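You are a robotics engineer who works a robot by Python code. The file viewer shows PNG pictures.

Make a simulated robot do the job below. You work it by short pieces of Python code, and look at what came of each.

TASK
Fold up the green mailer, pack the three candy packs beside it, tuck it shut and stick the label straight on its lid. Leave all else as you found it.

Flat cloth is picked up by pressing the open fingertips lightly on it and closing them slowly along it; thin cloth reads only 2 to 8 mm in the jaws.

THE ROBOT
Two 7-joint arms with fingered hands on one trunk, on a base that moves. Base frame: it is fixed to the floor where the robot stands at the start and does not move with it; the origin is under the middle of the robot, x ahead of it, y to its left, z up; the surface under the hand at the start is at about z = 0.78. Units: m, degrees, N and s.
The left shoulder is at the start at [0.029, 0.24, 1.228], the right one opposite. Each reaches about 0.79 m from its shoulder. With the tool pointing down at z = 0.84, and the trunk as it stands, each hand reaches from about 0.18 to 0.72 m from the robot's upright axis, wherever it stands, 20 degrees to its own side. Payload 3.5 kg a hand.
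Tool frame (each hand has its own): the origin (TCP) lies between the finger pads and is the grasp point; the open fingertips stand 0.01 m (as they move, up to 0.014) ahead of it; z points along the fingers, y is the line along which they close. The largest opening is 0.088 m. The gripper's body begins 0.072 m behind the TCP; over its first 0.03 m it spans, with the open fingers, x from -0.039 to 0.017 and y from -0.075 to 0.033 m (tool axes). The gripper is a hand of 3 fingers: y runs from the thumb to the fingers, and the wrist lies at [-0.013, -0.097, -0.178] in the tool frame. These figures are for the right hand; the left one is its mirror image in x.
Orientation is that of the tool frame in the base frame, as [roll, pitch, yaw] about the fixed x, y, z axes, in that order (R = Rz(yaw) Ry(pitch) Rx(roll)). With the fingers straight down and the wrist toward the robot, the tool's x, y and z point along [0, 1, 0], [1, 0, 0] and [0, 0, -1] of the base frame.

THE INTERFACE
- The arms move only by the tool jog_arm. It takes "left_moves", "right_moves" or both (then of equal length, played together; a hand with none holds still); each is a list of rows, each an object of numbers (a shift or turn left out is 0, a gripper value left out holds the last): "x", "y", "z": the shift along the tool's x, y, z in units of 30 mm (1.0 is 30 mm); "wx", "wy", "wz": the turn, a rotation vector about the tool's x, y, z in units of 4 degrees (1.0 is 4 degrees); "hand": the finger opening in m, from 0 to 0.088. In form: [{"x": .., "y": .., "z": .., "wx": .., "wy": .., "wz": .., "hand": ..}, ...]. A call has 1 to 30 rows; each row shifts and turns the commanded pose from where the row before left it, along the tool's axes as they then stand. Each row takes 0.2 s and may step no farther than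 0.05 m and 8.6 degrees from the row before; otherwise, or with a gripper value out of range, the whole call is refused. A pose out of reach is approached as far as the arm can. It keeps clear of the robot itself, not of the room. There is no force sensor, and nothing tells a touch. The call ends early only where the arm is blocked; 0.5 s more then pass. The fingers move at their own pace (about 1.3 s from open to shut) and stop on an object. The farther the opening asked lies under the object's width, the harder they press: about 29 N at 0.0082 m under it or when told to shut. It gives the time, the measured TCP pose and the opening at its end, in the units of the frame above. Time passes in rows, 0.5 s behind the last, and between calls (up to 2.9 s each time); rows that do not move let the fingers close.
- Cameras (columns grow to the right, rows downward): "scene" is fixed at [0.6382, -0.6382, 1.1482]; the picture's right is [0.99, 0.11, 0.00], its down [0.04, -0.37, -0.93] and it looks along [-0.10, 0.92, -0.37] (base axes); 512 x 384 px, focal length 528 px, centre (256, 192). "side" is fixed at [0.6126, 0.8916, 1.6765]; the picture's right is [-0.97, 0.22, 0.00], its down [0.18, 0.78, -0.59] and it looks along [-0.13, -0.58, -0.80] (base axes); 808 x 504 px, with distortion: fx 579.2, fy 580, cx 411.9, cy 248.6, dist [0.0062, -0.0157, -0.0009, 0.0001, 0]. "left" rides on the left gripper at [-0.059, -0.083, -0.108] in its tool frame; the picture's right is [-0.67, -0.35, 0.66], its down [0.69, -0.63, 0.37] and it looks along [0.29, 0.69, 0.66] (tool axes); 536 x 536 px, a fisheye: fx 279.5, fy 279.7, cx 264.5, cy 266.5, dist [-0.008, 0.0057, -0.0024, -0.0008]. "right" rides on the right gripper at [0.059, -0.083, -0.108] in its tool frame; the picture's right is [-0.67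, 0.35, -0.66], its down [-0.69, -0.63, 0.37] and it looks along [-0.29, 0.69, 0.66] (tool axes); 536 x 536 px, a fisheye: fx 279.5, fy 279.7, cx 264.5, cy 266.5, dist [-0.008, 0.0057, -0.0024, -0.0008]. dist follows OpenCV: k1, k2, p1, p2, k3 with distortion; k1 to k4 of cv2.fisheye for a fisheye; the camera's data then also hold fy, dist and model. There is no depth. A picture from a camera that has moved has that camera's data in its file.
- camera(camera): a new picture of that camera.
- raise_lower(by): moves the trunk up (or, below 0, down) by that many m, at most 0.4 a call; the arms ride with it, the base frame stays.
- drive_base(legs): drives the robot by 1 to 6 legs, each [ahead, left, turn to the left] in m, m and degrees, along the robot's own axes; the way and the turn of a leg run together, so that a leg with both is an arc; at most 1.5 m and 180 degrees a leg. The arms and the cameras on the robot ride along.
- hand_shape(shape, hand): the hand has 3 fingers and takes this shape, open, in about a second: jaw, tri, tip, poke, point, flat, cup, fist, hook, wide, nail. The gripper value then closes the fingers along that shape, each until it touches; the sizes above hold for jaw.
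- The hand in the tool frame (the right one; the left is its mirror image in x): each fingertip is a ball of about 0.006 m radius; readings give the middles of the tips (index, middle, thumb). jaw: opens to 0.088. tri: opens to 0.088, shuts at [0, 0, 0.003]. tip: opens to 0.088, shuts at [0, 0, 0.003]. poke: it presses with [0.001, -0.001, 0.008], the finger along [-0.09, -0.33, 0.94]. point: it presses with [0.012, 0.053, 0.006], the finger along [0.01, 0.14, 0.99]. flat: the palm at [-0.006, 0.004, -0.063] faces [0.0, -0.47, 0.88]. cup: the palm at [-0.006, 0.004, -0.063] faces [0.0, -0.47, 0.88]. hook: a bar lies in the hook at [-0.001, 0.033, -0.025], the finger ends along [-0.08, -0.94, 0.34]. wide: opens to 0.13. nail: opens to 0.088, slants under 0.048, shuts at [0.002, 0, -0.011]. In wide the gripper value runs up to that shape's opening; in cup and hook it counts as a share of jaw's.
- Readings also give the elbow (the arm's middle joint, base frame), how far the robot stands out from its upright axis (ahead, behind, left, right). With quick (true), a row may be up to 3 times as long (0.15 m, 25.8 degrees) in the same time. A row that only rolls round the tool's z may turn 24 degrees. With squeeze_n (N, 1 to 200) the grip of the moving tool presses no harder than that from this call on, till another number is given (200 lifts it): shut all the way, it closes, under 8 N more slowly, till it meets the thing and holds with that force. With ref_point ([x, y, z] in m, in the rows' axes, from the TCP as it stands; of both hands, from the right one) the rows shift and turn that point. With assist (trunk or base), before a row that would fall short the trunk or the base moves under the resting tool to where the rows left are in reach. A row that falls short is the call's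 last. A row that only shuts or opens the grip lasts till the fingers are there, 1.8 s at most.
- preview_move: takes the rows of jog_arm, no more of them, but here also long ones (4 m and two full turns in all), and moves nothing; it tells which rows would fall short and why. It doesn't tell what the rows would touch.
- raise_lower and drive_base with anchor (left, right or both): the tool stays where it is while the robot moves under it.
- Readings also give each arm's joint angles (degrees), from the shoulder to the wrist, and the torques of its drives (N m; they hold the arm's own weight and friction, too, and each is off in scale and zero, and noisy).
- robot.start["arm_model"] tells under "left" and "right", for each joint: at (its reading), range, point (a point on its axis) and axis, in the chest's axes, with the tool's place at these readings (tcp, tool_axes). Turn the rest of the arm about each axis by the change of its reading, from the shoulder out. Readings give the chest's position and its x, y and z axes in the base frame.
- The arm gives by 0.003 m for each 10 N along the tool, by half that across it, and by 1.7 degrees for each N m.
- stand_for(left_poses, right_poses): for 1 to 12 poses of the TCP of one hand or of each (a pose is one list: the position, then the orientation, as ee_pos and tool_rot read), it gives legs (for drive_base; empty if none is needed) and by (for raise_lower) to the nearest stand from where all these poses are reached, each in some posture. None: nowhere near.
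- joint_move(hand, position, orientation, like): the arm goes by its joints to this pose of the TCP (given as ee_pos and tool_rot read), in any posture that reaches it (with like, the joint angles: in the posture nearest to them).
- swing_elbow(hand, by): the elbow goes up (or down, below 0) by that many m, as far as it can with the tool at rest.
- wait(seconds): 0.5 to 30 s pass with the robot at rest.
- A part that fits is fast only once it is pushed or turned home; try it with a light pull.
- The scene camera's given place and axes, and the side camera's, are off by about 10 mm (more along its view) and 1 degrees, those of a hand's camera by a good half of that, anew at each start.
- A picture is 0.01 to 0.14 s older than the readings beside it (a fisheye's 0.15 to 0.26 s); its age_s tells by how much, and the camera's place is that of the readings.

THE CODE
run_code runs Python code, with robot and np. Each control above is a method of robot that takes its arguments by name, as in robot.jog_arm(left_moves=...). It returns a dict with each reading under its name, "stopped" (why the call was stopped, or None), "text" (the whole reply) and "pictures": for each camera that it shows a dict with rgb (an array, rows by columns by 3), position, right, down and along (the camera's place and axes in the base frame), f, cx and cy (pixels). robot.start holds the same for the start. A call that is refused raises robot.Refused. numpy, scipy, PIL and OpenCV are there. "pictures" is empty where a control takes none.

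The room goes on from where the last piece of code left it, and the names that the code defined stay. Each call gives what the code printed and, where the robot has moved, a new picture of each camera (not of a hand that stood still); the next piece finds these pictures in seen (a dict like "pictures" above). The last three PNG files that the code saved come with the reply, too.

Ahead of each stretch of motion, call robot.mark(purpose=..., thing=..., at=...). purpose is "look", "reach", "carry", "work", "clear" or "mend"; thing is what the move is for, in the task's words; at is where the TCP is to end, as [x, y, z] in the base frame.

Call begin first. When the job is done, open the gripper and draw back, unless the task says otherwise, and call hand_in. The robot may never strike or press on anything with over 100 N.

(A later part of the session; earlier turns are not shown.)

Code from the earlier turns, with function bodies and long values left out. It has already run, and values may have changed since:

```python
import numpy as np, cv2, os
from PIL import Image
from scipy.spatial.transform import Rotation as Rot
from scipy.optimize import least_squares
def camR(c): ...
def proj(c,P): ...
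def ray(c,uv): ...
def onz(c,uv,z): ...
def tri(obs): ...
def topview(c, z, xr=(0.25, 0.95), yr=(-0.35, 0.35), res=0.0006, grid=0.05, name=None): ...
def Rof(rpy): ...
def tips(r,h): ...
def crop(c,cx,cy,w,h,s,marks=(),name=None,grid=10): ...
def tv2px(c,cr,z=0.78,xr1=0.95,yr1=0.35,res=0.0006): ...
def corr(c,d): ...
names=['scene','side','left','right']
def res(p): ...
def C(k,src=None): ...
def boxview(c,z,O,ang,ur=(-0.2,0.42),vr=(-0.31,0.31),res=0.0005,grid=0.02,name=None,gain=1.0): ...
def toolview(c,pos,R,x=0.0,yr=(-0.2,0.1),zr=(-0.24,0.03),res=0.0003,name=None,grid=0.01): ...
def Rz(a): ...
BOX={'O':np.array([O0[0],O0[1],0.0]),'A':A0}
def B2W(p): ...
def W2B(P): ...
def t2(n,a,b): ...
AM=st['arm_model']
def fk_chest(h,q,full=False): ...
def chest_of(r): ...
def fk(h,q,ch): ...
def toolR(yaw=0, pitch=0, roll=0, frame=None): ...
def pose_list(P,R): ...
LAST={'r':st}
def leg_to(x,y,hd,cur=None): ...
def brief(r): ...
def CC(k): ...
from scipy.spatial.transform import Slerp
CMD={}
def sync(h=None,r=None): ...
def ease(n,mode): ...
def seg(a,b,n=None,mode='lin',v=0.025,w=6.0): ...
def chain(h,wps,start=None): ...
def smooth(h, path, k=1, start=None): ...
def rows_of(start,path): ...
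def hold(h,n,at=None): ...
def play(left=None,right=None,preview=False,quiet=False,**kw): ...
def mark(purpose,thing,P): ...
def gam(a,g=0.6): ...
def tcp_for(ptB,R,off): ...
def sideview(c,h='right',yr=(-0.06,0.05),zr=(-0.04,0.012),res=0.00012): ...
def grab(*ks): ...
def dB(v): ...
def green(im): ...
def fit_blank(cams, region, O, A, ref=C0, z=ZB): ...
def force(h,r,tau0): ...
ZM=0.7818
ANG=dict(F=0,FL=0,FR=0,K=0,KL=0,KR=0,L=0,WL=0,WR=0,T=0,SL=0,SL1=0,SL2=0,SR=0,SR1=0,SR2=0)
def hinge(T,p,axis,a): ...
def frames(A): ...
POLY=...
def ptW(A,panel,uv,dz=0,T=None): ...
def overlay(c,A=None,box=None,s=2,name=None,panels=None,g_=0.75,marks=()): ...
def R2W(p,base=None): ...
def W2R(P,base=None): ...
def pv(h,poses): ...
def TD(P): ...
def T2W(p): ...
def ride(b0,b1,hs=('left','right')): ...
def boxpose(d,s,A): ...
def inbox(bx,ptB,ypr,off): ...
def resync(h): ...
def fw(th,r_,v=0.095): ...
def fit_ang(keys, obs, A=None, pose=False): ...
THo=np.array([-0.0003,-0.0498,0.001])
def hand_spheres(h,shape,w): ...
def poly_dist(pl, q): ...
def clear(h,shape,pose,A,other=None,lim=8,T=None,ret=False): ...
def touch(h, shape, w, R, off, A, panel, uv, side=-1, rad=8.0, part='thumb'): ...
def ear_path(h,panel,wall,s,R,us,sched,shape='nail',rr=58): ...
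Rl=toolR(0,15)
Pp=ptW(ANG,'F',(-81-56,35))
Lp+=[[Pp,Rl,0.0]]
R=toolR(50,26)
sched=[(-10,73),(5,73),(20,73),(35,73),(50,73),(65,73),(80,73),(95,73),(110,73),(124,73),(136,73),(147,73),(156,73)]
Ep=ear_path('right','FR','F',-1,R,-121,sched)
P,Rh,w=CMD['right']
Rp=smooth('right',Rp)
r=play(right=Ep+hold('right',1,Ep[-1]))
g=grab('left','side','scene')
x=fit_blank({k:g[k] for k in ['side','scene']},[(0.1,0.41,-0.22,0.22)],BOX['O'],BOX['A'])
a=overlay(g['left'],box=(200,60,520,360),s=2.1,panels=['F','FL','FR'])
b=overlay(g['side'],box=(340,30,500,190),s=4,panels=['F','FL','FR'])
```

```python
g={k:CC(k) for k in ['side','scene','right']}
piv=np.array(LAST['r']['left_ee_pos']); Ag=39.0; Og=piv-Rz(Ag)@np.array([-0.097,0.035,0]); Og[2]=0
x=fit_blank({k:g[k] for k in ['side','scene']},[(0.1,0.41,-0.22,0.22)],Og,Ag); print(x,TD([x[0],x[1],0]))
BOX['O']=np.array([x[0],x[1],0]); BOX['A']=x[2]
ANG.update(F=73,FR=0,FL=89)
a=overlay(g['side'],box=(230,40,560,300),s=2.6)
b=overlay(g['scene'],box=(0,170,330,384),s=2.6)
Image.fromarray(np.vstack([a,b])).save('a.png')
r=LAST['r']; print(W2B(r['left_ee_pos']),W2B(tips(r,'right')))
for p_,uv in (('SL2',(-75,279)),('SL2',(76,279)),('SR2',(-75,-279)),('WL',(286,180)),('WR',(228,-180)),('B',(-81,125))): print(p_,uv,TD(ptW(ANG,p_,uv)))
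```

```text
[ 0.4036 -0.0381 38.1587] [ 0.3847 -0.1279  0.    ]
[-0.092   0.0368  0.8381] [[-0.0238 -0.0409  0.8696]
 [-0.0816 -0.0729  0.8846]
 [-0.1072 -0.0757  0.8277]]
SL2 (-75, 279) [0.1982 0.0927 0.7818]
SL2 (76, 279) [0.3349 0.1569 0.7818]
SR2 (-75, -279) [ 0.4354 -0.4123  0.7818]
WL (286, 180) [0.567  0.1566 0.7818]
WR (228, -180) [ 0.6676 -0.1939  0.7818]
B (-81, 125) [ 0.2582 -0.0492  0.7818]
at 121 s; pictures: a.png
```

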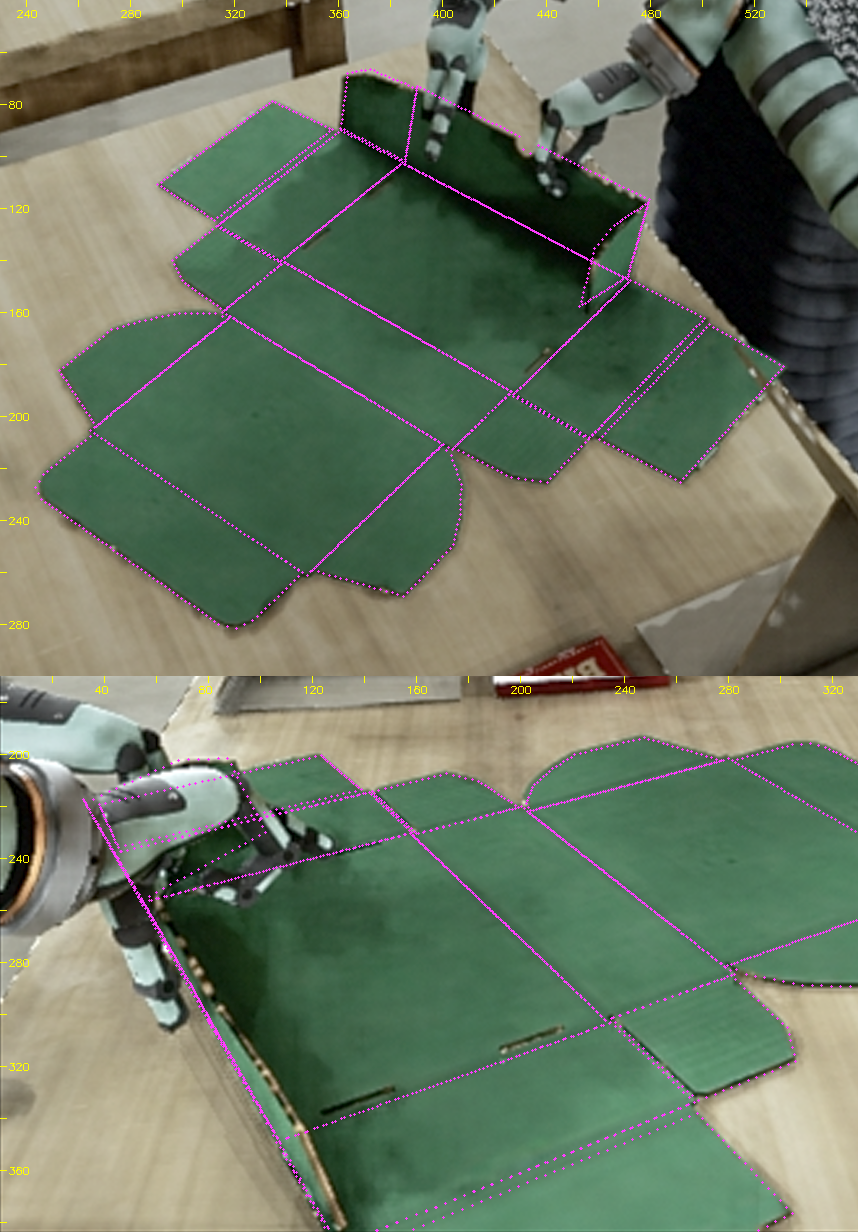

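```python
WRIST={'right':np.array([-0.013,-0.097,-0.178]),'left':np.array([0.013,-0.097,-0.178])}
def shoulder(h,r=None):
    r=r or LAST['r']; return fk(h,r[h+'_joint angles'],chest_of(r))[2][1]
def ik(h,P,R,q0,ch=None,elb=None):
    ch=ch or chest_of(LAST['r']); rg=np.array(AM[h]['range'],float); q0=np.clip(np.array(q0,float),rg[:,0]+2.1,rg[:,1]-2.1)
    def f(q):
        p,Rt,pts,_=fk(h,q,ch); e=[(p-P)*1000,np.degrees(Rot.from_matrix(R.T@Rt).as_rotvec())*3,(q-q0)*0.02]
        if elb is not None: e.append((pts[3]-elb)*30)
        return np.concatenate(e)
    s=least_squares(f,q0,bounds=(rg[:,0]+2,rg[:,1]-2),max_nfev=60); return s.x,np.linalg.norm(s.fun[:3]),np.linalg.norm(s.fun[3:6])/3
BOXNOW=dict(BOX)
BOX.update(boxpose(0.33,-0.19,13.0))
FT=np.array([-0.002,0.0495,0.0025])
def wall_pose(A,prm,w=0.088,s=-1,panel='K',T=None):
    a,b,c,r_,v_,n_=prm; T=T or frames(A); M=Rz(BOX['A'])@T[panel][:3,:3]
    er,ev,en=M[:,0],M[:,1],-M[:,2]
    y=en; z=-s*ev; R0=np.stack([np.cross(y,z),y,z],1)
    R=Rot.from_rotvec(ev*np.radians(c)).as_matrix()@Rot.from_rotvec(en*np.radians(-a*s*-1)).as_matrix()@Rot.from_rotvec(er*np.radians(b*-s)).as_matrix()@R0
    return [ptW(A,panel,(81+r_,v_),dz=-n_,T=T)-R@FT,R,w]
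def signed_clear(h,shape,pose,A,T):
    n,Cn,rr=hand_spheres(h,shape,pose[2]); W=pose[0]+Cn@pose[1].T; Bc=np.c_[W2B(W),np.ones(len(W))]; D={}
    for k,pl in POLY.items():
        q=(Bc@np.linalg.inv(T[k]).T)[:,:3]*1000
        D[k]=np.hypot(poly_dist(pl,q[:,:2]),np.abs(q[:,2]))-1.5-rr*1000
    t=TD(W); dx=np.maximum(np.maximum(0.212-t[:,0],0),np.maximum(-0.432-t[:,1],0)); dz=W[:,2]-0.7803
    D['table']=(np.where(dx>0,np.hypot(dx,np.maximum(dz,0)),dz)-rr)*1000
    dx=np.maximum(t[:,1]+0.545,0); dz=W[:,2]-0.815; D['next']=(np.where(dx>0,np.hypot(dx,np.maximum(dz,0)),dz)-rr)*1000
    return n,D
shR=shoulder('right')
def solve_wall(th,x0,prev=None):
    A=dict(ANG,F=76,FR=0,FL=89,K=th,KR=-max(0,th-125),KL=-max(0,th-125),L=-4); T=frames(A)
    def f(x):
        p=wall_pose(A,x,T=T); n,D=signed_clear('right','jaw',p,A,T); tip=np.array([s in('index0','middle0') for s in n]); e=[]
        for k,d in D.items():
            m=np.where(tip,0.0 if k in('K','L') else 2.0,4.0 if k not in('table','next') else 8.0); e.append(np.maximum(m-d,0))
        e.append([min(D['K'][tip].min(),D['L'][tip].min())*2,(x[3]-70)*0.25,(x[4]+104)*0.4,x[0]*0.02,x[1]*0.02,x[2]*0.02])
        e.append([max(0,np.linalg.norm(p[0]+p[1]@WRIST['right']-shR)-0.572)*500])
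        if prev is not None: e.append(np.degrees(Rot.from_matrix(prev[1].T@p[1]).as_rotvec())*0.08)
        return np.concatenate(e)
    s=least_squares(f,x0,max_nfev=40,diff_step=None,x_scale=[5,5,5,2,2,1]); p=wall_pose(A,s.x,T=T)
    return s.x,p,A
x0=np.array([15,12,0,72,-104,8.]); prev=None; WP={}
for th in (25,35,45,55,65,75,85,95,105,115,125,135,145):
    x0,p,A=solve_wall(th,x0,prev); prev=p; WP[th]=(x0,p)
    Wc=p[0]+p[1]@WRIST['right']
    print(th,np.round(x0,0),'wristB',W2B(Wc).round(3),round(np.linalg.norm(Wc-shR),3),clear('right','jaw',p,A,lim=3))
BOX.update(BOXNOW)
```

```text
25 [   7.   16.   -8.   82. -110.   11.] wristB [ 0.122 -0.325  0.889] 0.575 L:index0=1 WR:index0=2
35 [  12.   19.   -2.   76. -106.    9.] wristB [ 0.127 -0.322  0.902] 0.573 K:middle0=2 L:index0=1 WR:index0=2
45 [  16.   20.    9.   70. -104.    8.] wristB [ 0.131 -0.318  0.917] 0.569 K:middle0=0 L:index0=1
55 [  15.   19.   18.   70. -104.    9.] wristB [ 0.117 -0.318  0.925] 0.553 K:middle0=0
65 [  14.   18.   26.   70. -104.   10.] wristB [ 0.101 -0.317  0.932] 0.536 K:middle0=-0
75 [  13.   18.   34.   70. -104.   11.] wristB [ 0.084 -0.317  0.937] 0.519 K:middle0=0
85 [  13.   17.   42.   70. -104.   12.] wristB [ 0.065 -0.317  0.939] 0.501 K:middle0=-0
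95 [  12.   17.   49.   70. -104.   12.] wristB [ 0.047 -0.317  0.937] 0.486 K:middle0=0
105 [  10.   20.   52.   70. -104.   13.] wristB [ 0.031 -0.322  0.922] 0.479 K:middle0=0
115 [  10.   21.   52.   70. -104.   13.] wristB [ 0.011 -0.324  0.908] 0.47 K:middle0=0
125 [  10.   24.   54.   70. -104.   13.] wristB [ 0.003 -0.327  0.892] 0.473 K:middle0=0
135 [  15.   28.   47.   71. -105.   12.] wristB [-0.005 -0.327  0.892] 0.467 K:middle0=0
145 [  20.   32.   40.   71. -104.   11.] wristB [-0.016 -0.325  0.891] 0.458 K:middle0=0
at 121 s; pictures: none, as the robot has not moved
```

```python
ANG.update(F=76,FR=3,FL=89)
mark('mend','green mailer front wall',ptW(ANG,'F',(-81-56,-88)))
r=robot.hand_shape(shape='jaw',hand='right'); LAST['r']=r; resync('right'); resync('left')
Rr=toolR(25,14); Pp=ptW(ANG,'F',(-81-55,-88))
Rp=chain('right',[(Pp+dB([0.008,0.004,0.004]),Rr,0.045,dict(n=4))])+[[Pp,Rr,0.02],[Pp,Rr,0.0]]
print(clear('right','jaw',Rp[-1],ANG,('left','jaw',CMD['left'])))
r=play(right=Rp,squeeze_n=15)
def carry_paths(B0,B1,n,mode='io'):
    out={h:[] for h in CMD}
    for t in ease(n,mode):
        O=B0['O']+(B1['O']-B0['O'])*t; A=B0['A']+(B1['A']-B0['A'])*t; Rd=Rz(A-B0['A'])
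        for h in CMD: out[h].append([O+Rd@(CMD[h][0]-B0['O']),Rd@CMD[h][1],CMD[h][2]])
    return out
B1=boxpose(0.33,-0.19,13.0); cp=carry_paths(dict(BOX),B1,10)
mark('carry','green mailer',cp['left'][-1][0])
r=play(cp['left'],cp['right'])
g=grab('side','scene')
x=fit_blank({k:g[k] for k in ['side','scene']},[(0.1,0.41,-0.22,0.22)],B1['O'],B1['A']); print(x,TD([x[0],x[1],0]))
BOX['O']=np.array([x[0],x[1],0]); BOX['A']=x[2]; brief(r)
```

```text
F:index0=-4
t 126.6 stopped None base [-0.0577, -0.2051, 12.7]
  left B [-0.0908  0.0374  0.8378] [164.6, -0.2, 101.1] w 0.0 jaw q [33.1, 28.7, -62.0, 129.3, 25.8, -119.2, 110.9] elb [-0.1333  0.3796  0.9122]
  right B [-0.0962 -0.0888  0.8363] [166.0, 0.2, 153.2] w 0.0001 jaw q [19.6, 23.1, -23.8, 117.9, 59.1, -77.7, 12.1] elb [-0.4777 -0.214   0.8816]
  err right [-1.9 -0.8  1.1] [-0.  -0.2 -0.1] tipsB [[-0.0987, -0.0829, 0.8343], [-0.0986, -0.0999, 0.8344], [-0.1087, -0.0921, 0.8313]]
t 129.6 stopped None base [-0.0577, -0.2051, 12.7]
  left B [-0.1411  0.0399  0.837 ] [164.5, 0.2, 75.7] w 0.0 jaw q [40.7, 41.6, -73.7, 137.2, 22.2, -94.5, 98.0] elb [-0.0837  0.4131  0.9583]
  right B [-0.199  -0.073   0.8358] [165.9, 0.0, 128.0] w 0.0001 jaw q [-6.6, 13.6, -28.3, 140.5, 24.8, -83.6, 30.4] elb [-0.5932 -0.1101  0.862 ]
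  err left [ 2.4  0.4 -1.2] [-0.3 -0.3 -0.3] tipsB [[-0.1413, 0.0323, 0.8347], [-0.1326, 0.0442, 0.8349], [-0.144, 0.0435, 0.8342]]
  err right [-0.4 -0.5  0.6] [-0.1 -0.   0. ] tipsB [[-0.1996, -0.0693, 0.834], [-0.206, -0.082, 0.8339], [-0.2118, -0.0707, 0.8307]]
[ 0.3655 -0.1153  7.8048] [ 0.3302 -0.1946  0.    ]
t 129.6 stopped None base [-0.0577, -0.2051, 12.7]
  left B [-0.0937  0.0345  0.837 ] [164.5, 0.2, 75.7] w 0.0 jaw q [40.7, 41.6, -73.7, 137.2, 22.2, -94.5, 98.0] elb [-0.2328  0.3855  0.9583]
  right B [-0.0867 -0.0923  0.8358] [165.9, 0.0, 128.0] w 0.0001 jaw q [-6.6, 13.6, -28.3, 140.5, 24.8, -83.6, 30.4] elb [-0.408  -0.3235  0.862 ]
at 130 s; pictures: scene, right, left, side
```

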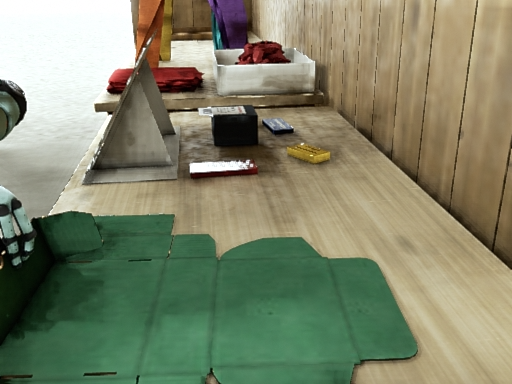

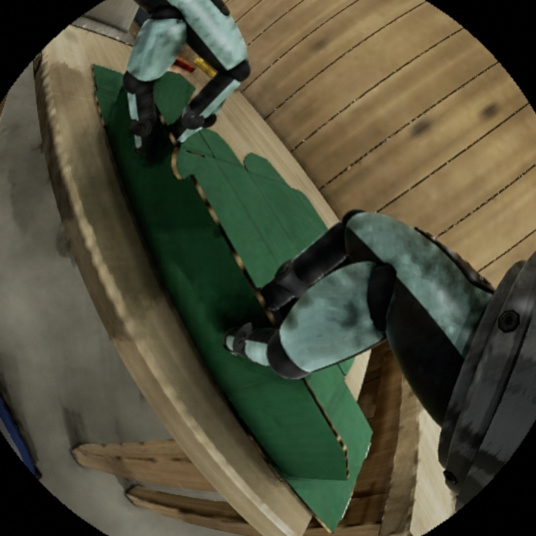

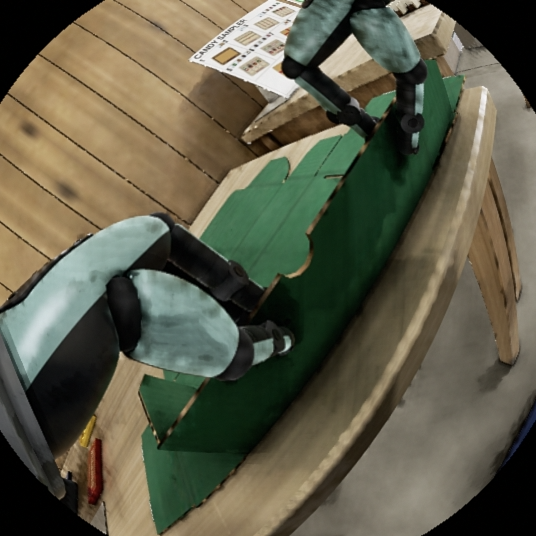

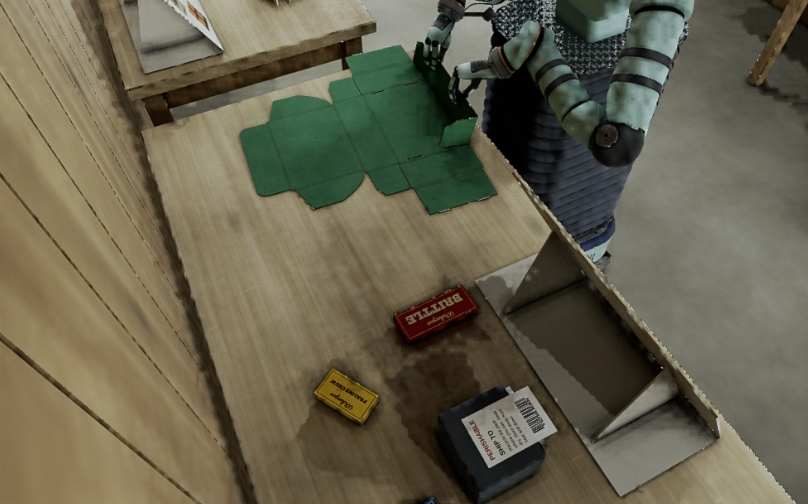

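```python
_frames0=frames
def frames(A):
    T=_frames0(A); bp=A.get('bp',0); br=A.get('br',0); bz=A.get('bz',0)
    if bp or br or bz:
        M=np.eye(4); Rr=Rot.from_euler('yx',[bp,br],degrees=True).as_matrix(); p=np.array([A.get('pu',0.081),A.get('pv',0),ZM])
        M[:3,:3]=Rr; M[:3,3]=p-Rr@p+[0,0,bz]; T={k:M@v for k,v in T.items()}
    return T
ANG.update(F=80,FR=3,FL=89)
AL=dict(ANG,bp=9.0,pu=0.385)
dL=ptW(AL,'F',(-81-56,35))-ptW(ANG,'F',(-81-56,35)); print(dL)
P,Rl,w=CMD['left']
Lp=hold('left',6)+chain('left',[(P+dL,Rl,None,dict(n=8,mode='io'))])
Rent=wall_pose(dict(ANG,K=0),[10,14,0,74,-104,9])[1]
P,Rr,w=CMD['right']
pre=tcp_for([0.168,-0.235,0.80],Rent,FT)
Rp=chain('right',[(P+[0,0,0.002],Rr,0.05,dict(n=2)),(P+dB([0.01,-0.01,0.055]),Rr,0.088,dict(n=3))])
mid=Slerp([0,1],Rot.from_matrix([Rr,Rent]))([0.75]).as_matrix()[0]
Rp+=chain('right',[(B2W([0.13,-0.235,0.92]),mid,None,dict(n=15)),(pre+[0,0,0.03],Rent,None,dict(n=5)),(pre,Rent,None,dict(n=3,mode='out'))],start=Rp[-1])
Rp=Rp[:2]+smooth('right',Rp[2:],2,start=Rp[1])
print(np.degrees(Rot.from_matrix(Rr.T@Rent).magnitude()))
for i in range(4,len(Rp),2): print(i,clear('right','jaw',Rp[i],dict(ANG,bp=9*np.clip((i-5)/8,0,1),pu=0.385),lim=15),end=' | ')
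r=play(Lp,Rp,preview=True)
q=LAST['r']['right_joint angles']
for p in Rp[::4]+Rp[-1:]:
    q,e1,e2=ik('right',p[0],p[1],q); print(np.round(q),round(e1,1),round(e2,1))
```

```text
[0.0144 0.002  0.0737]
145.7215619079197
4  | 6  | 8  | 10  | 12  | 14  | 16  | 18  | 20  | 22  | 24  | 26  | 28 rows; right hand would fall short: row 4, 5, 24, 25, 26, 27, 28 (row 4: joint 4 at its end (1 is at the shoulder); short by 0.007 m and 0.0 degrees; the last pose is in reach with the trunk moved by -0.15 m; with assist the robot looks for a place from which the rows are in reach)
left fingertips at the last pose, as now bent (base frame): [[0.285, -0.099, 0.908], [0.285, -0.084, 0.908], [0.276, -0.091, 0.907]]
right fingertips at the last pose, as now bent (base frame): [[0.574, -0.336, 0.85], [0.563, -0.343, 0.855], [0.573, -0.339, 0.862]]
[ -6.  13. -28. 140.  25. -84.  30.] 0.0 0.0
[  -6.  -21.  -11.  142.   35. -107.    6.] 10.4 1.3
[  21.  -21.   15.  133.   65. -149.   49.] 0.0 0.0
[  30.   14.   11.  111.  103. -148.   97.] 0.0 0.0
[  40.   25.   12.   83.  118. -144.  110.] 0.0 0.0
[  52.   30.   13.   47.  124. -143.  115.] 0.0 0.0
[  63.   32.   20.   11.  112. -130.  108.] 10.4 4.0
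[  61.   30.   28.   11.  102. -126.  105.] 16.6 6.5
at 130 s; pictures: scene, side
```

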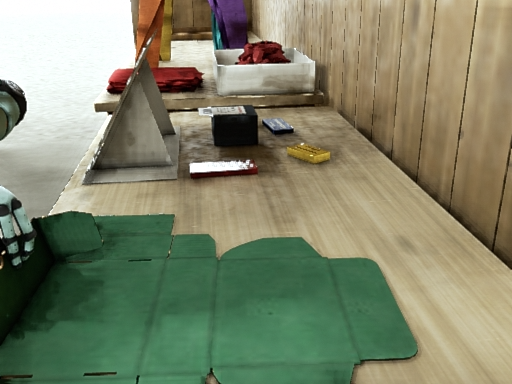

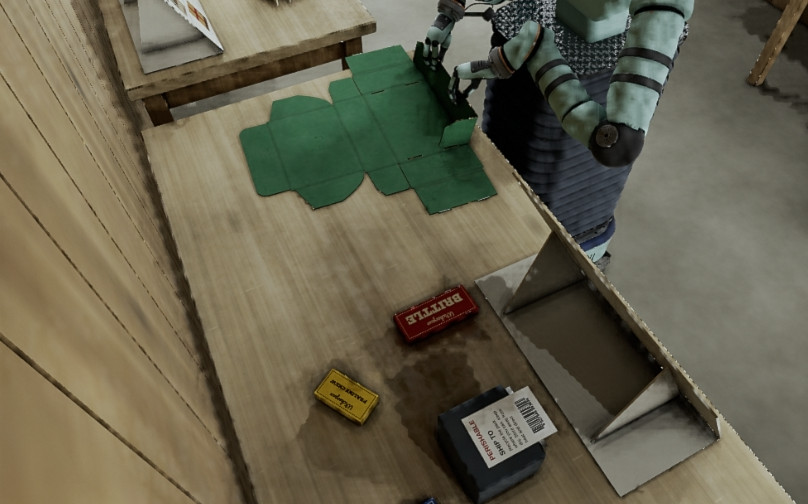

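```python
AL=dict(ANG,bp=10.0,pu=0.385)
dL=ptW(AL,'F',(-81-56,35))-ptW(ANG,'F',(-81-56,35))
P,Rl,w=CMD['left']; Lbase=P.copy()
Lp=hold('left',8)+chain('left',[(P+dL,Rl,None,dict(n=8,mode='io'))])
Rent=wall_pose(dict(ANG,K=0),[14,14,-28,74,-104,9])[1]
P,Rr,w=CMD['right']
pre=tcp_for([0.180,-0.185,0.85],Rent,FT)
Rp=chain('right',[(P+dB([0.002,0,0.001]),Rr,0.045,dict(n=2)),(P+dB([0.018,-0.012,0.02]),Rr,0.07,dict(n=1)),(P+dB([0.036,-0.03,0.048]),Rr,0.088,dict(n=2))])
mid=Slerp([0,1],Rot.from_matrix([Rr,Rent]))([0.8]).as_matrix()[0]
Rp+=chain('right',[(B2W([0.12,-0.20,0.925]),mid,None,dict(n=14)),(pre,Rent,None,dict(n=5,mode='out'))],start=Rp[-1])
Rp=Rp[:2]+smooth('right',Rp[2:],1,start=Rp[1])
for i in range(2,len(Rp),2): print(i,clear('right','jaw',Rp[i],dict(ANG,bp=10*np.clip((i-7)/8,0,1),pu=0.385),lim=15),end=' | ')
Wc=pre+Rent@WRIST['right']; print(W2B(Wc),np.linalg.norm(Wc-shR))
r=play(Lp,Rp,preview=True)
if 'every row' in r['text']:
    mark('reach','green mailer back wall',pre)
    r=play(Lp,Rp)
    g=grab('side','scene')
    a=overlay(g['side'],AL,box=(220,20,520,230),s=3)
    b=overlay(g['scene'],AL,box=(120,200,420,384),s=3)
    Image.fromarray(np.vstack([a,b])).save('a.png')
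```

```text
2 F:thumb0=4 FR:thumb0=4 | 4 FR:thumb0=10 | 6  | 8  | 10  | 12  | 14  | 16  | 18  | 20  | 22  | [ 0.1693 -0.392   0.9559] 0.5773996020767964
24 rows; every row is in reach
left fingertips at the last pose, as now bent (base frame): [[0.288, -0.099, 0.916], [0.288, -0.084, 0.916], [0.279, -0.091, 0.915]]
right fingertips at the last pose, as now bent (base frame): [[0.556, -0.287, 0.898], [0.544, -0.296, 0.898], [0.549, -0.292, 0.909]]
t 134.9 stopped None base [-0.0577, -0.2051, 12.7]
  left B [-0.0779  0.0343  0.9171] [164.8, 0.0, 75.4] w 0.0 jaw q [46.6, 39.4, -61.0, 144.2, 44.0, -109.5, 98.5] elb [-0.2041  0.3708  0.9767]
  right B [ 0.1626 -0.1996  0.8955] [-83.4, -27.3, 23.8] w 0.082 jaw q [50.2, 28.3, 7.7, 42.7, 123.3, -119.6, 96.4] elb [-0.1155 -0.3511  0.9867]
  err left [ 0.9  1.4 -2.9] [-0.  -0.2  0.1] tipsB [[-0.0819, 0.0308, 0.9149], [-0.0689, 0.0388, 0.9146], [-0.081, 0.0416, 0.9135]]
  err right [ 0.  -1.1  1.1] [ 0.  -0.2 -0.2] tipsB [[0.1854, -0.1843, 0.8556], [0.1731, -0.1858, 0.8475], [0.1416, -0.2108, 0.9403]]
at 135 s; pictures: scene, right, left, side, a.png
```

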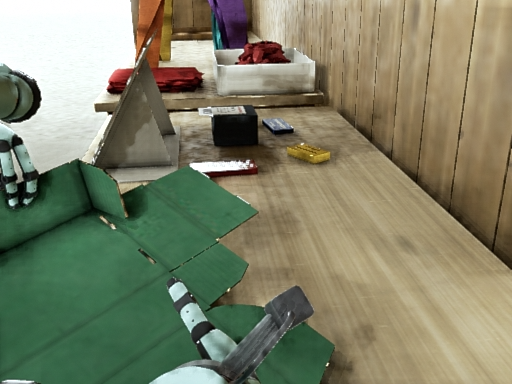

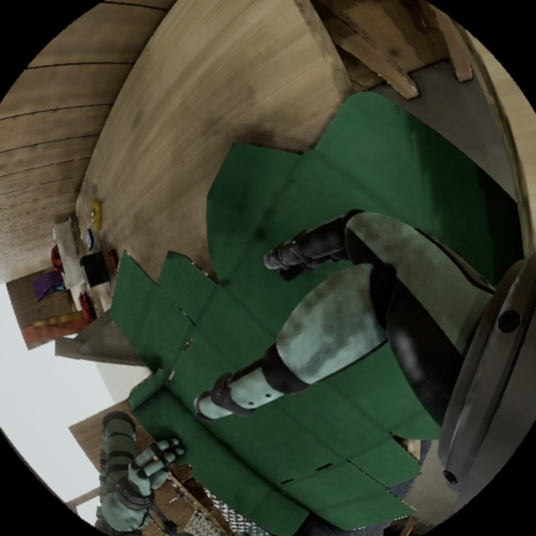

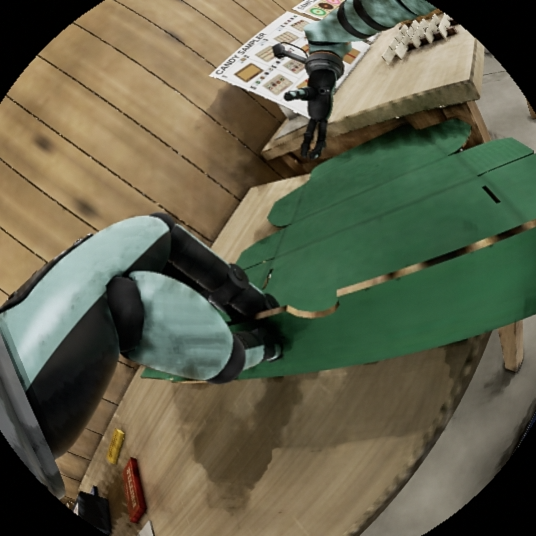

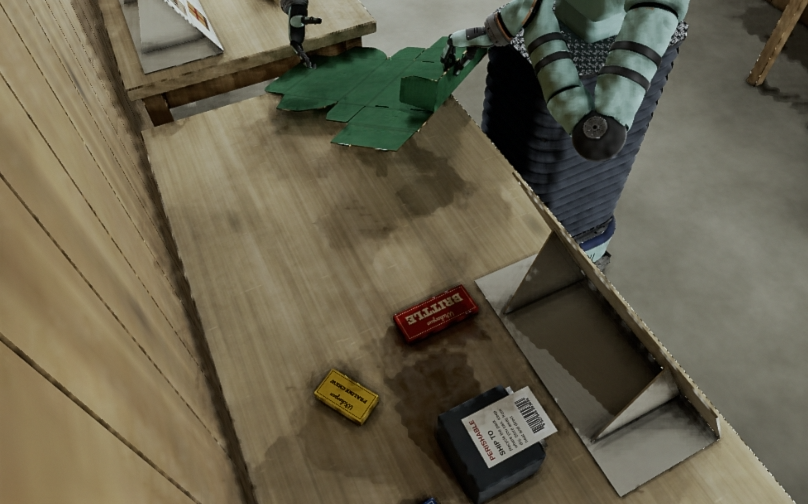

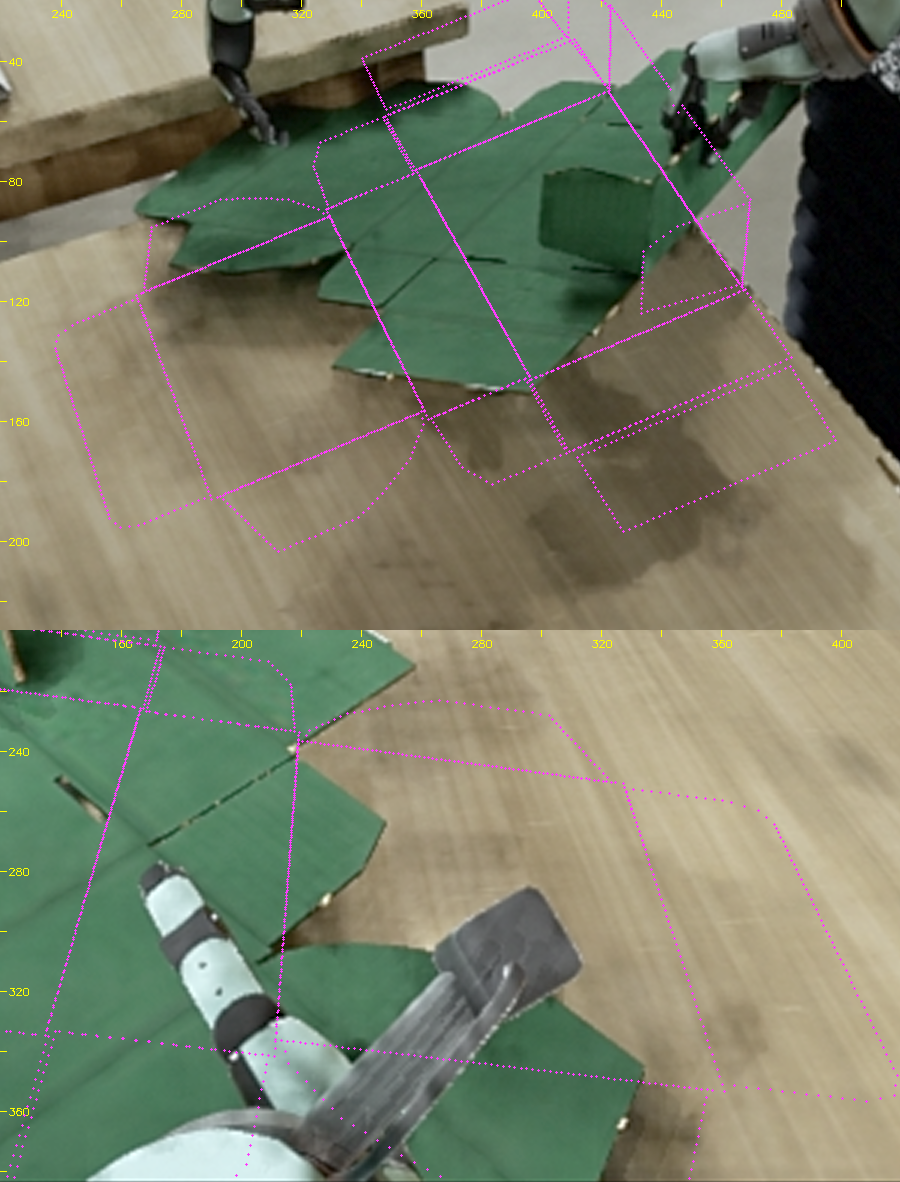

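```python
g={k:CC(k) for k in names}
def fit_full(keys,obs,A,B):
    A=dict(A); Bs=dict(BOX)
    def f(x):
        for k,v in zip(keys,x): A[k]=v
        BOX['O']=np.array([x[-3],x[-2],0]); BOX['A']=x[-1]; T=frames(A)
        return np.concatenate([proj(c,ptW(A,p,uv,T=T))-np.array(px) for c,p,uv,px in obs])
    s=least_squares(f,[A.get(k,0) for k in keys]+[B['O'][0],B['O'][1],B['A']],x_scale=[.002 if k=='bz' else 1 for k in keys]+[.001,.001,.5]); e=f(s.x); out=dict(BOX); BOX.update(Bs)
    print({k:round(float(v),3) for k,v in zip(keys,s.x)},TD(out['O']),round(out['A'],1),np.round(e,1)); return A,out
S_,Sc,Rc_,Lc=g['side'],g['scene'],g['right'],g['left']
obs=[(S_,'SL2',(76,279),(331,142)),(S_,'SL2',(-75,279),(397,150)),(S_,'KL',(138,199),(326,119)),(S_,'WL',(286,180),(277,108)),(S_,'B',(43,118.5),(382,106)),(S_,'B',(-43,118.5),(416,109)),
(Sc,'SL2',(76,279),(258,212)),(Sc,'SL2',(-75,279),(190,166)),(Sc,'KL',(138,199),(248,264)),(Sc,'WL',(286,180),(335,346)),(Sc,'B',(43,118.5),(147,256)),(Sc,'B',(-43,118.5),(107,222)),
(Rc_,'WL',(286,180),(233,144)),(Rc_,'B',(43,-118.5),(324,467)),(Rc_,'B',(-43,-118.5),(288,481))]
A2,B2=fit_full(['bp','br','bz','K','L'],obs,dict(ANG,bp=10,br=8,bz=0.05,pu=0,pv=0),{'O':BOX['O']+[-0.03,-0.06,0],'A':-35})
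BOX.update(B2); ANG.update(A2)
a=overlay(S_,box=(220,10,520,170),s=3); b=overlay(Rc_,box=(86,60,536,536),s=2)
Image.fromarray(np.vstack([a,b])).save('a.png')
for p_,uv in (('SR2',(-75,-279)),('SR2',(76,-279)),('KR',(138,-199)),('WR',(228,-180)),('WR',(286,-180)),('T',(380,-104)),('T',(380,104)),('L',(315,113)),('L',(315,-113)),('K',(157,-122)),('K',(157,122)),('WL',(286,180)),('B',(-81,-125)),('B',(-81,125)),('B',(81,0)),('F',(-137,35))): print(p_,uv,TD(ptW(ANG,p_,uv)))
print(TD(LAST['r']['left_ee_pos']),TD(tips(LAST['r'],'right')))
```

```text
{'bp': 12.711, 'br': 8.824, 'bz': 0.058, 'K': 1.487, 'L': -0.692} [ 0.287  -0.2289  0.    ] -39.9 [-0.6 -0.4 -0.6  0.3 -0.3  0.1 -1.2  0.  -0.1  0.1  1.4  0.5 -0.   0.3 -2.5 -0.4 -0.4 -0.1 -0.3  0.6 -1.2  0.1 -0.1  0.3  0.1 -2.1 -1.  -0.7 -1.3
 -0.2]
SR2 (-75, -279) [ 0.021  -0.3386  0.8129]
SR2 (76, -279) [ 0.114  -0.453   0.7801]
KR (138, -199) [ 0.2152 -0.4526  0.7803]
WR (228, -180) [ 0.2857 -0.5098  0.7651]
WR (286, -180) [ 0.3214 -0.5539  0.7533]
T (380, -104) [ 0.4392 -0.58    0.7458]
T (380, 104) [ 0.603  -0.4559  0.7777]
L (315, 113) [ 0.57   -0.4011  0.7923]
L (315, -113) [ 0.392  -0.536   0.7576]
K (157, -122) [ 0.2876 -0.4211  0.7885]
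K (157, 122) [ 0.4798 -0.2755  0.8259]
WL (286, 180) [ 0.6049 -0.3391  0.8085]
B (-81, -125) [ 0.1386 -0.2422  0.8379]
B (-81, 125) [ 0.3355 -0.093   0.8762]
B (81, 0) [ 0.3369 -0.2903  0.8218]
F (-137, 35) [ 0.2594 -0.154   0.9177]
[ 0.2558 -0.1534  0.9171] [[ 0.4982 -0.3949  0.8556]
 [ 0.4858 -0.3954  0.8475]
 [ 0.4522 -0.4174  0.9403]]
at 135 s; pictures: a.png
```

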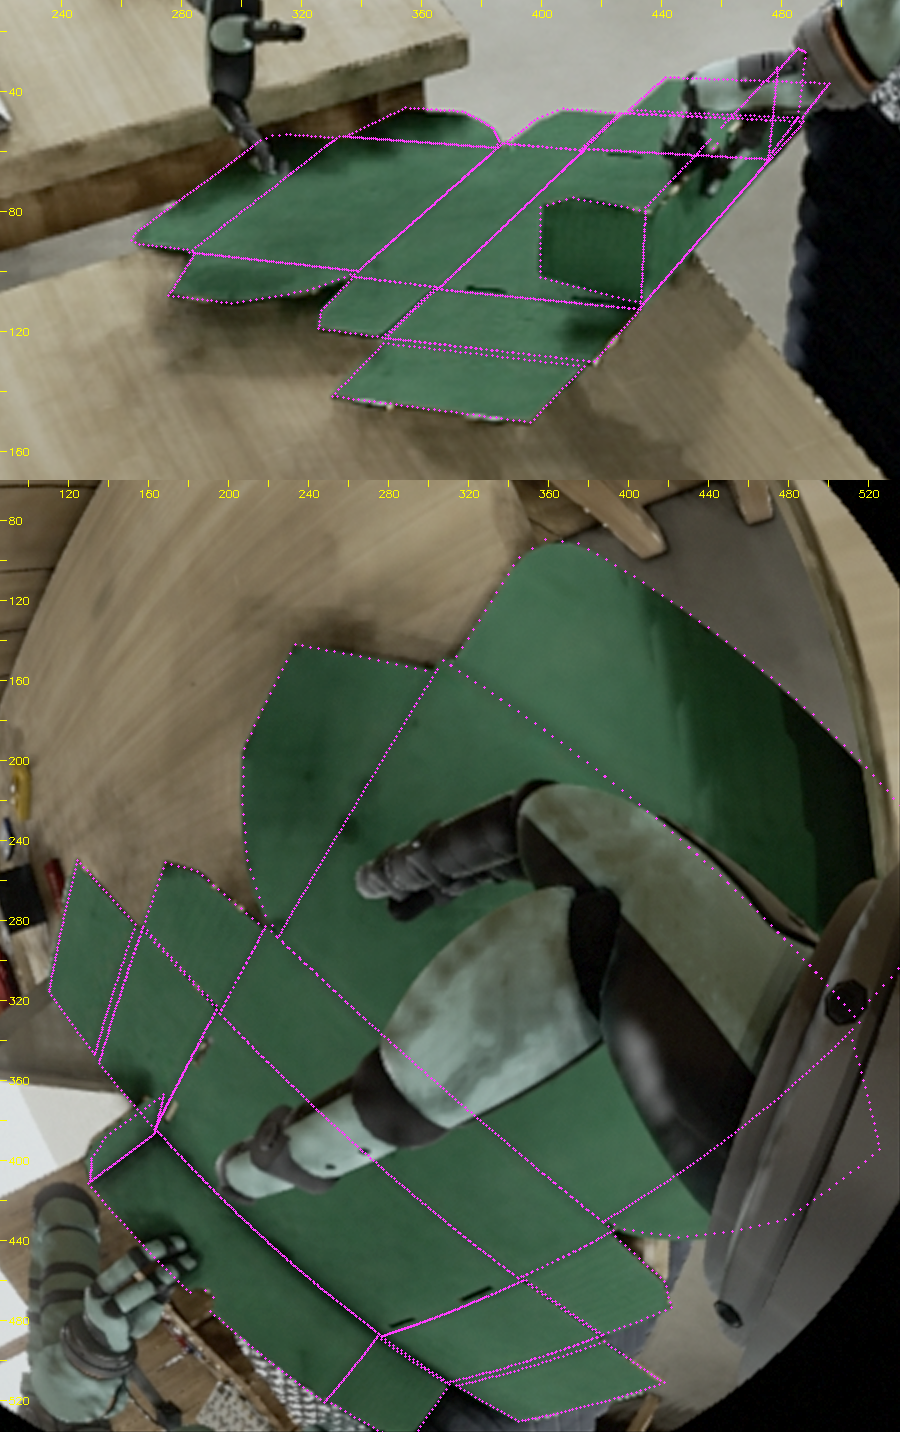

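```python
a=gam(crop(g['left'],430,80,160,150,4,grid=10)); b=gam(crop(g['side'],340,40,100,100,6,grid=10))
Image.fromarray(np.hstack([a,b])).save('a.png')
```

```text
at 135 s; pictures: a.png
```

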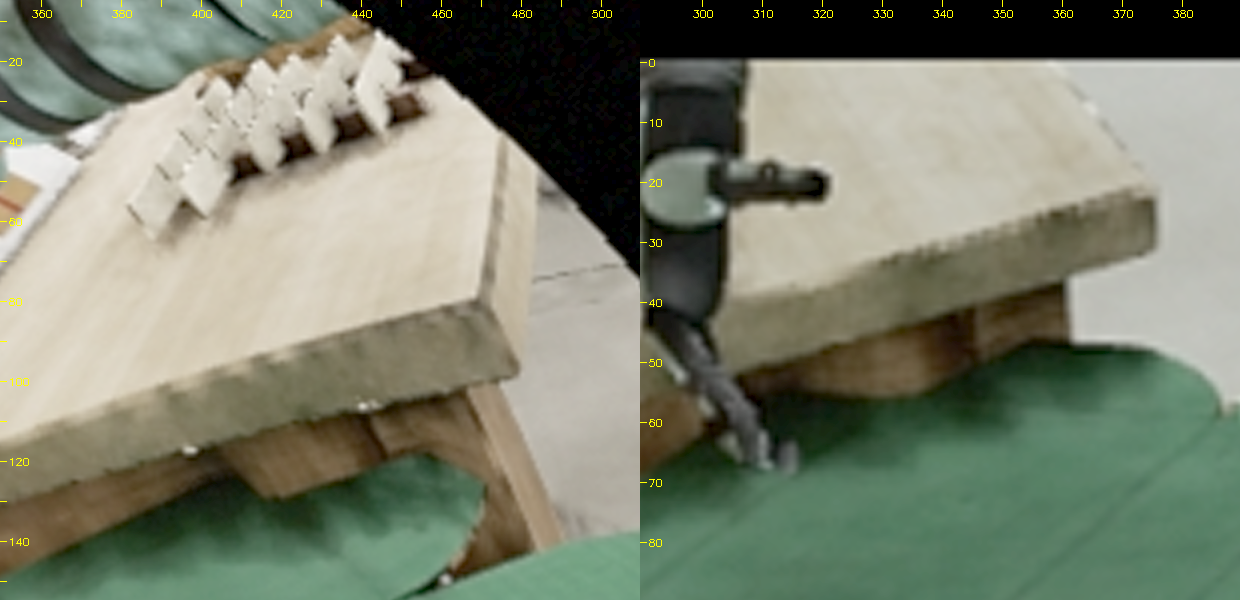

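```python
for a_,b_ in (((470,79.5),(375,21.5)),((479,98.5),(375.5,31)),((466,103),(360.5,36.5))):
    P,e=tri([(g['left'],a_),(g['side'],b_)]); print(TD(P),e)
def env_clear(W,rr):
    t=TD(W); out={}
    def boxd(lo,hi): 
        q=np.maximum(np.maximum(np.array(lo)-t,t-np.array(hi)),0); return (np.linalg.norm(q,axis=1)-rr)*1000
    out['tab']=boxd([0.212,-0.432,0.74],[0.9,0.85,0.7803]); out['next']=boxd([0.255,-1.2,0.68],[0.9,-0.535,0.82]); out['wall']=(0.90-t[:,0]-rr)*1000
    p=W2R(W); q=np.c_[np.maximum(np.abs(p[:,0]+0.005)-0.115,0),np.maximum(np.abs(p[:,1])-0.085,0)]
    dh=np.maximum(np.linalg.norm(q,axis=1)-0.07,0); out['body']=(np.hypot(dh,np.maximum(p[:,2]-BELL[0],0))-rr)*1000
    # sign: board leaning from (d .25,z .78) to (d .413,z 1.078), gussets behind; s from .255 to .70
    tri_=[(0.245,0.78),(0.43,0.78),(0.43,0.79),(0.385,1.02),(0.418,1.08),(0.408,1.08)]
    d2=poly_dist(tri_,t[:,[0,2]]); ds=np.maximum(np.maximum(0.255-t[:,1],t[:,1]-0.70),0); out['sign']=(np.hypot(d2,ds)-rr)*1000
    return out
BELL=[0.895]
def arm_spheres(h,q,ch=None):
    _,_,pts,_=fk(h,q,ch or chest_of(LAST['r'])); S,E,Wr=pts[1],pts[3],pts[5]
    W=np.vstack([np.linspace(S,E,7)[2:],np.linspace(E,Wr,8)[1:]]); return W,np.r_[np.full(5,0.05),np.full(7,0.043)]
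def check(h,shape,path,Afun=None,step=2,lim=12,q=None,other=None):
    q=q or LAST['r'][h+'_joint angles']
    for i in list(range(0,len(path),step))+[len(path)-1]:
        p=path[i]; A=Afun(i) if Afun else ANG
        q,e1,e2=ik(h,p[0],p[1],q); n,Cn,rr=hand_spheres(h,shape,p[2]); W=p[0]+Cn@p[1].T
        Wa,ra=arm_spheres(h,q); s=''
        for k,d in env_clear(W,rr).items():
            if d.min()<lim and k!='tab': s+=f' {k}:{n[d.argmin()]}={d.min():.0f}'
        for k,d in env_clear(Wa,ra).items():
            if d.min()<lim+10 and k!='body': s+=f' ARM-{k}={d.min():.0f}'
        T=frames(A); Bc=np.c_[W2B(Wa),np.ones(len(Wa))]
        for k,pl in POLY.items():
            qq=(Bc@np.linalg.inv(T[k]).T)[:,:3]*1000; d=(np.hypot(poly_dist(pl,qq[:,:2]),qq[:,2])-ra*1000).min()
            if d<lim: s+=f' ARM-{k}={d:.0f}'
        o=other(i) if callable(other) else other
        print(i,np.round(q).astype(int).tolist(),'' if e1<1 else f'IK{e1:.0f}',clear(h,shape,p,A,o,lim=lim),s)
ANG.update(K=1,L=0)
def rpose(u,v,n,w,c=-25,a=3,b=0,A=None):
    A=A or ANG; R=wall_pose(A,[a,b,c,0,0,0])[1]; return [ptW(A,'L',(u,v),dz=n),R,w]
grip=rpose(192,-128,0,0.03); pre1=rpose(182,-196,0,0.05); pre0=rpose(180,-200,75,0.06)
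Rp=smooth('right',chain('right',[(CMD['right'][0]+[0,0,0.012]+T2W([-0.06,-0.01,0]),CMD['right'][1],None,dict(n=3)),(*pre0,dict(n=9)),(*pre1,dict(n=5))]))
Rp+=chain('right',[(*grip,dict(n=5,mode='out'))],start=Rp[-1])
check('right','jaw',Rp)
```

```text
[ 0.264  -0.5411  0.8169] [array([0.2, 1.8]), array([ 0., -1.])]
[ 0.2639 -0.5422  0.7866] [array([0.1, 0.4]), array([ 0. , -0.2])]
[ 0.2977 -0.5678  0.7671] [array([0.2, 1.2]), array([-0.1, -0.8])]
0 [45, 29, 8, 52, 126, -120, 101]   
2 [34, 30, 8, 69, 129, -118, 108]   
4 [20, 28, 15, 87, 123, -110, 115]   
6 [7, 22, 21, 101, 115, -102, 120]   
8 [-4, 14, 27, 112, 107, -96, 123]    next:index2=3
10 [-13, 5, 31, 120, 99, -91, 125]    next:index2=1
12 [-17, -2, 33, 121, 95, -87, 122]   
14 [-16, -5, 33, 116, 93, -86, 115]   
16 [-15, -7, 33, 111, 92, -84, 109]   
18 [-11, -8, 31, 111, 86, -83, 112]   
20 [-8, -9, 30, 110, 82, -82, 113]  WR:index0=10 
21 [-7, -9, 29, 110, 81, -81, 114]  WR:index0=9
at 135 s; pictures: none, as the robot has not moved
```

```python
_env0=env_clear
def env_clear(W,rr):
    out=_env0(W,rr); t=TD(W)
    def boxd(lo,hi): 
        q=np.maximum(np.maximum(np.array(lo)-t,t-np.array(hi)),0); return (np.linalg.norm(q,axis=1)-rr)*1000
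    out['next']=np.minimum(boxd([0.262,-1.3,0.785],[0.9,-0.54,0.819]),boxd([0.295,-1.3,0.0],[0.9,-0.566,0.79])); return out
resync('right'); resync('left')
P,R0_,w=CMD['right']; sl=Slerp([0,1],Rot.from_matrix([R0_,pre0[1]]))
Rp=smooth('right',chain('right',[(T2W([0.40,-0.405,0.91]),sl([0.25]).as_matrix()[0],None,dict(n=4)),(T2W([0.28,-0.44,0.895]),sl([0.8]).as_matrix()[0],None,dict(n=6)),(*pre0,dict(n=3)),(*pre1,dict(n=5))]))
Rp+=chain('right',[(*grip,dict(n=5,mode='out'))],start=Rp[-1])
check('right','jaw',Rp,step=3)
r=play(right=Rp,preview=True)
if 'every row' in r['text']:
    mark('mend','green mailer right wing',grip[0])
    r=play(right=Rp)
    g=grab('right')
    Image.fromarray(overlay(g['right'],box=(86,100,436,500),s=2,marks=tips(r,'right'))).save('a.png')
```

```text
0 [42, 28, 8, 57, 123, -116, 103]   
3 [23, 26, 13, 88, 118, -106, 118]   
6 [6, 18, 19, 111, 107, -98, 129]   
9 [-9, 7, 25, 126, 96, -93, 134]   
12 [-17, 0, 32, 123, 95, -88, 125]   
15 [-16, -4, 32, 116, 93, -85, 115]   
18 [-13, -7, 31, 111, 89, -82, 110]   
21 [-8, -9, 29, 110, 82, -81, 113]  WR:index0=10 
22 [-7, -9, 29, 110, 81, -81, 114]  WR:index0=9 
23 rows; every row is in reach
right fingertips at the last pose, as now bent (base frame): [[0.417, -0.372, 0.735], [0.406, -0.362, 0.73], [0.385, -0.368, 0.828]]
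t 140.0 stopped None base [-0.0577, -0.2052, 12.7]
  left B [-0.078   0.02    0.9166] [164.8, 0.0, 75.3] w 0.0 jaw q [46.5, 39.7, -61.0, 144.0, 43.8, -108.7, 98.1] elb [-0.4148  0.1535  0.9805]
  right B [ 0.1889 -0.1237  0.7799] [-81.9, -13.5, -38.8] w 0.0296 jaw q [-14.4, 12.7, 9.8, 109.9, 81.1, -55.7, 119.2] elb [-0.0493 -0.5052  0.8717]
  err right [ 1.2 -3.4 -0. ] [-0.2 -0.1  0.1] tipsB [[0.1978, -0.1182, 0.762], [0.1849, -0.1175, 0.7589], [0.1839, -0.1253, 0.8013]]
at 140 s; pictures: scene, right, side, a.png
```

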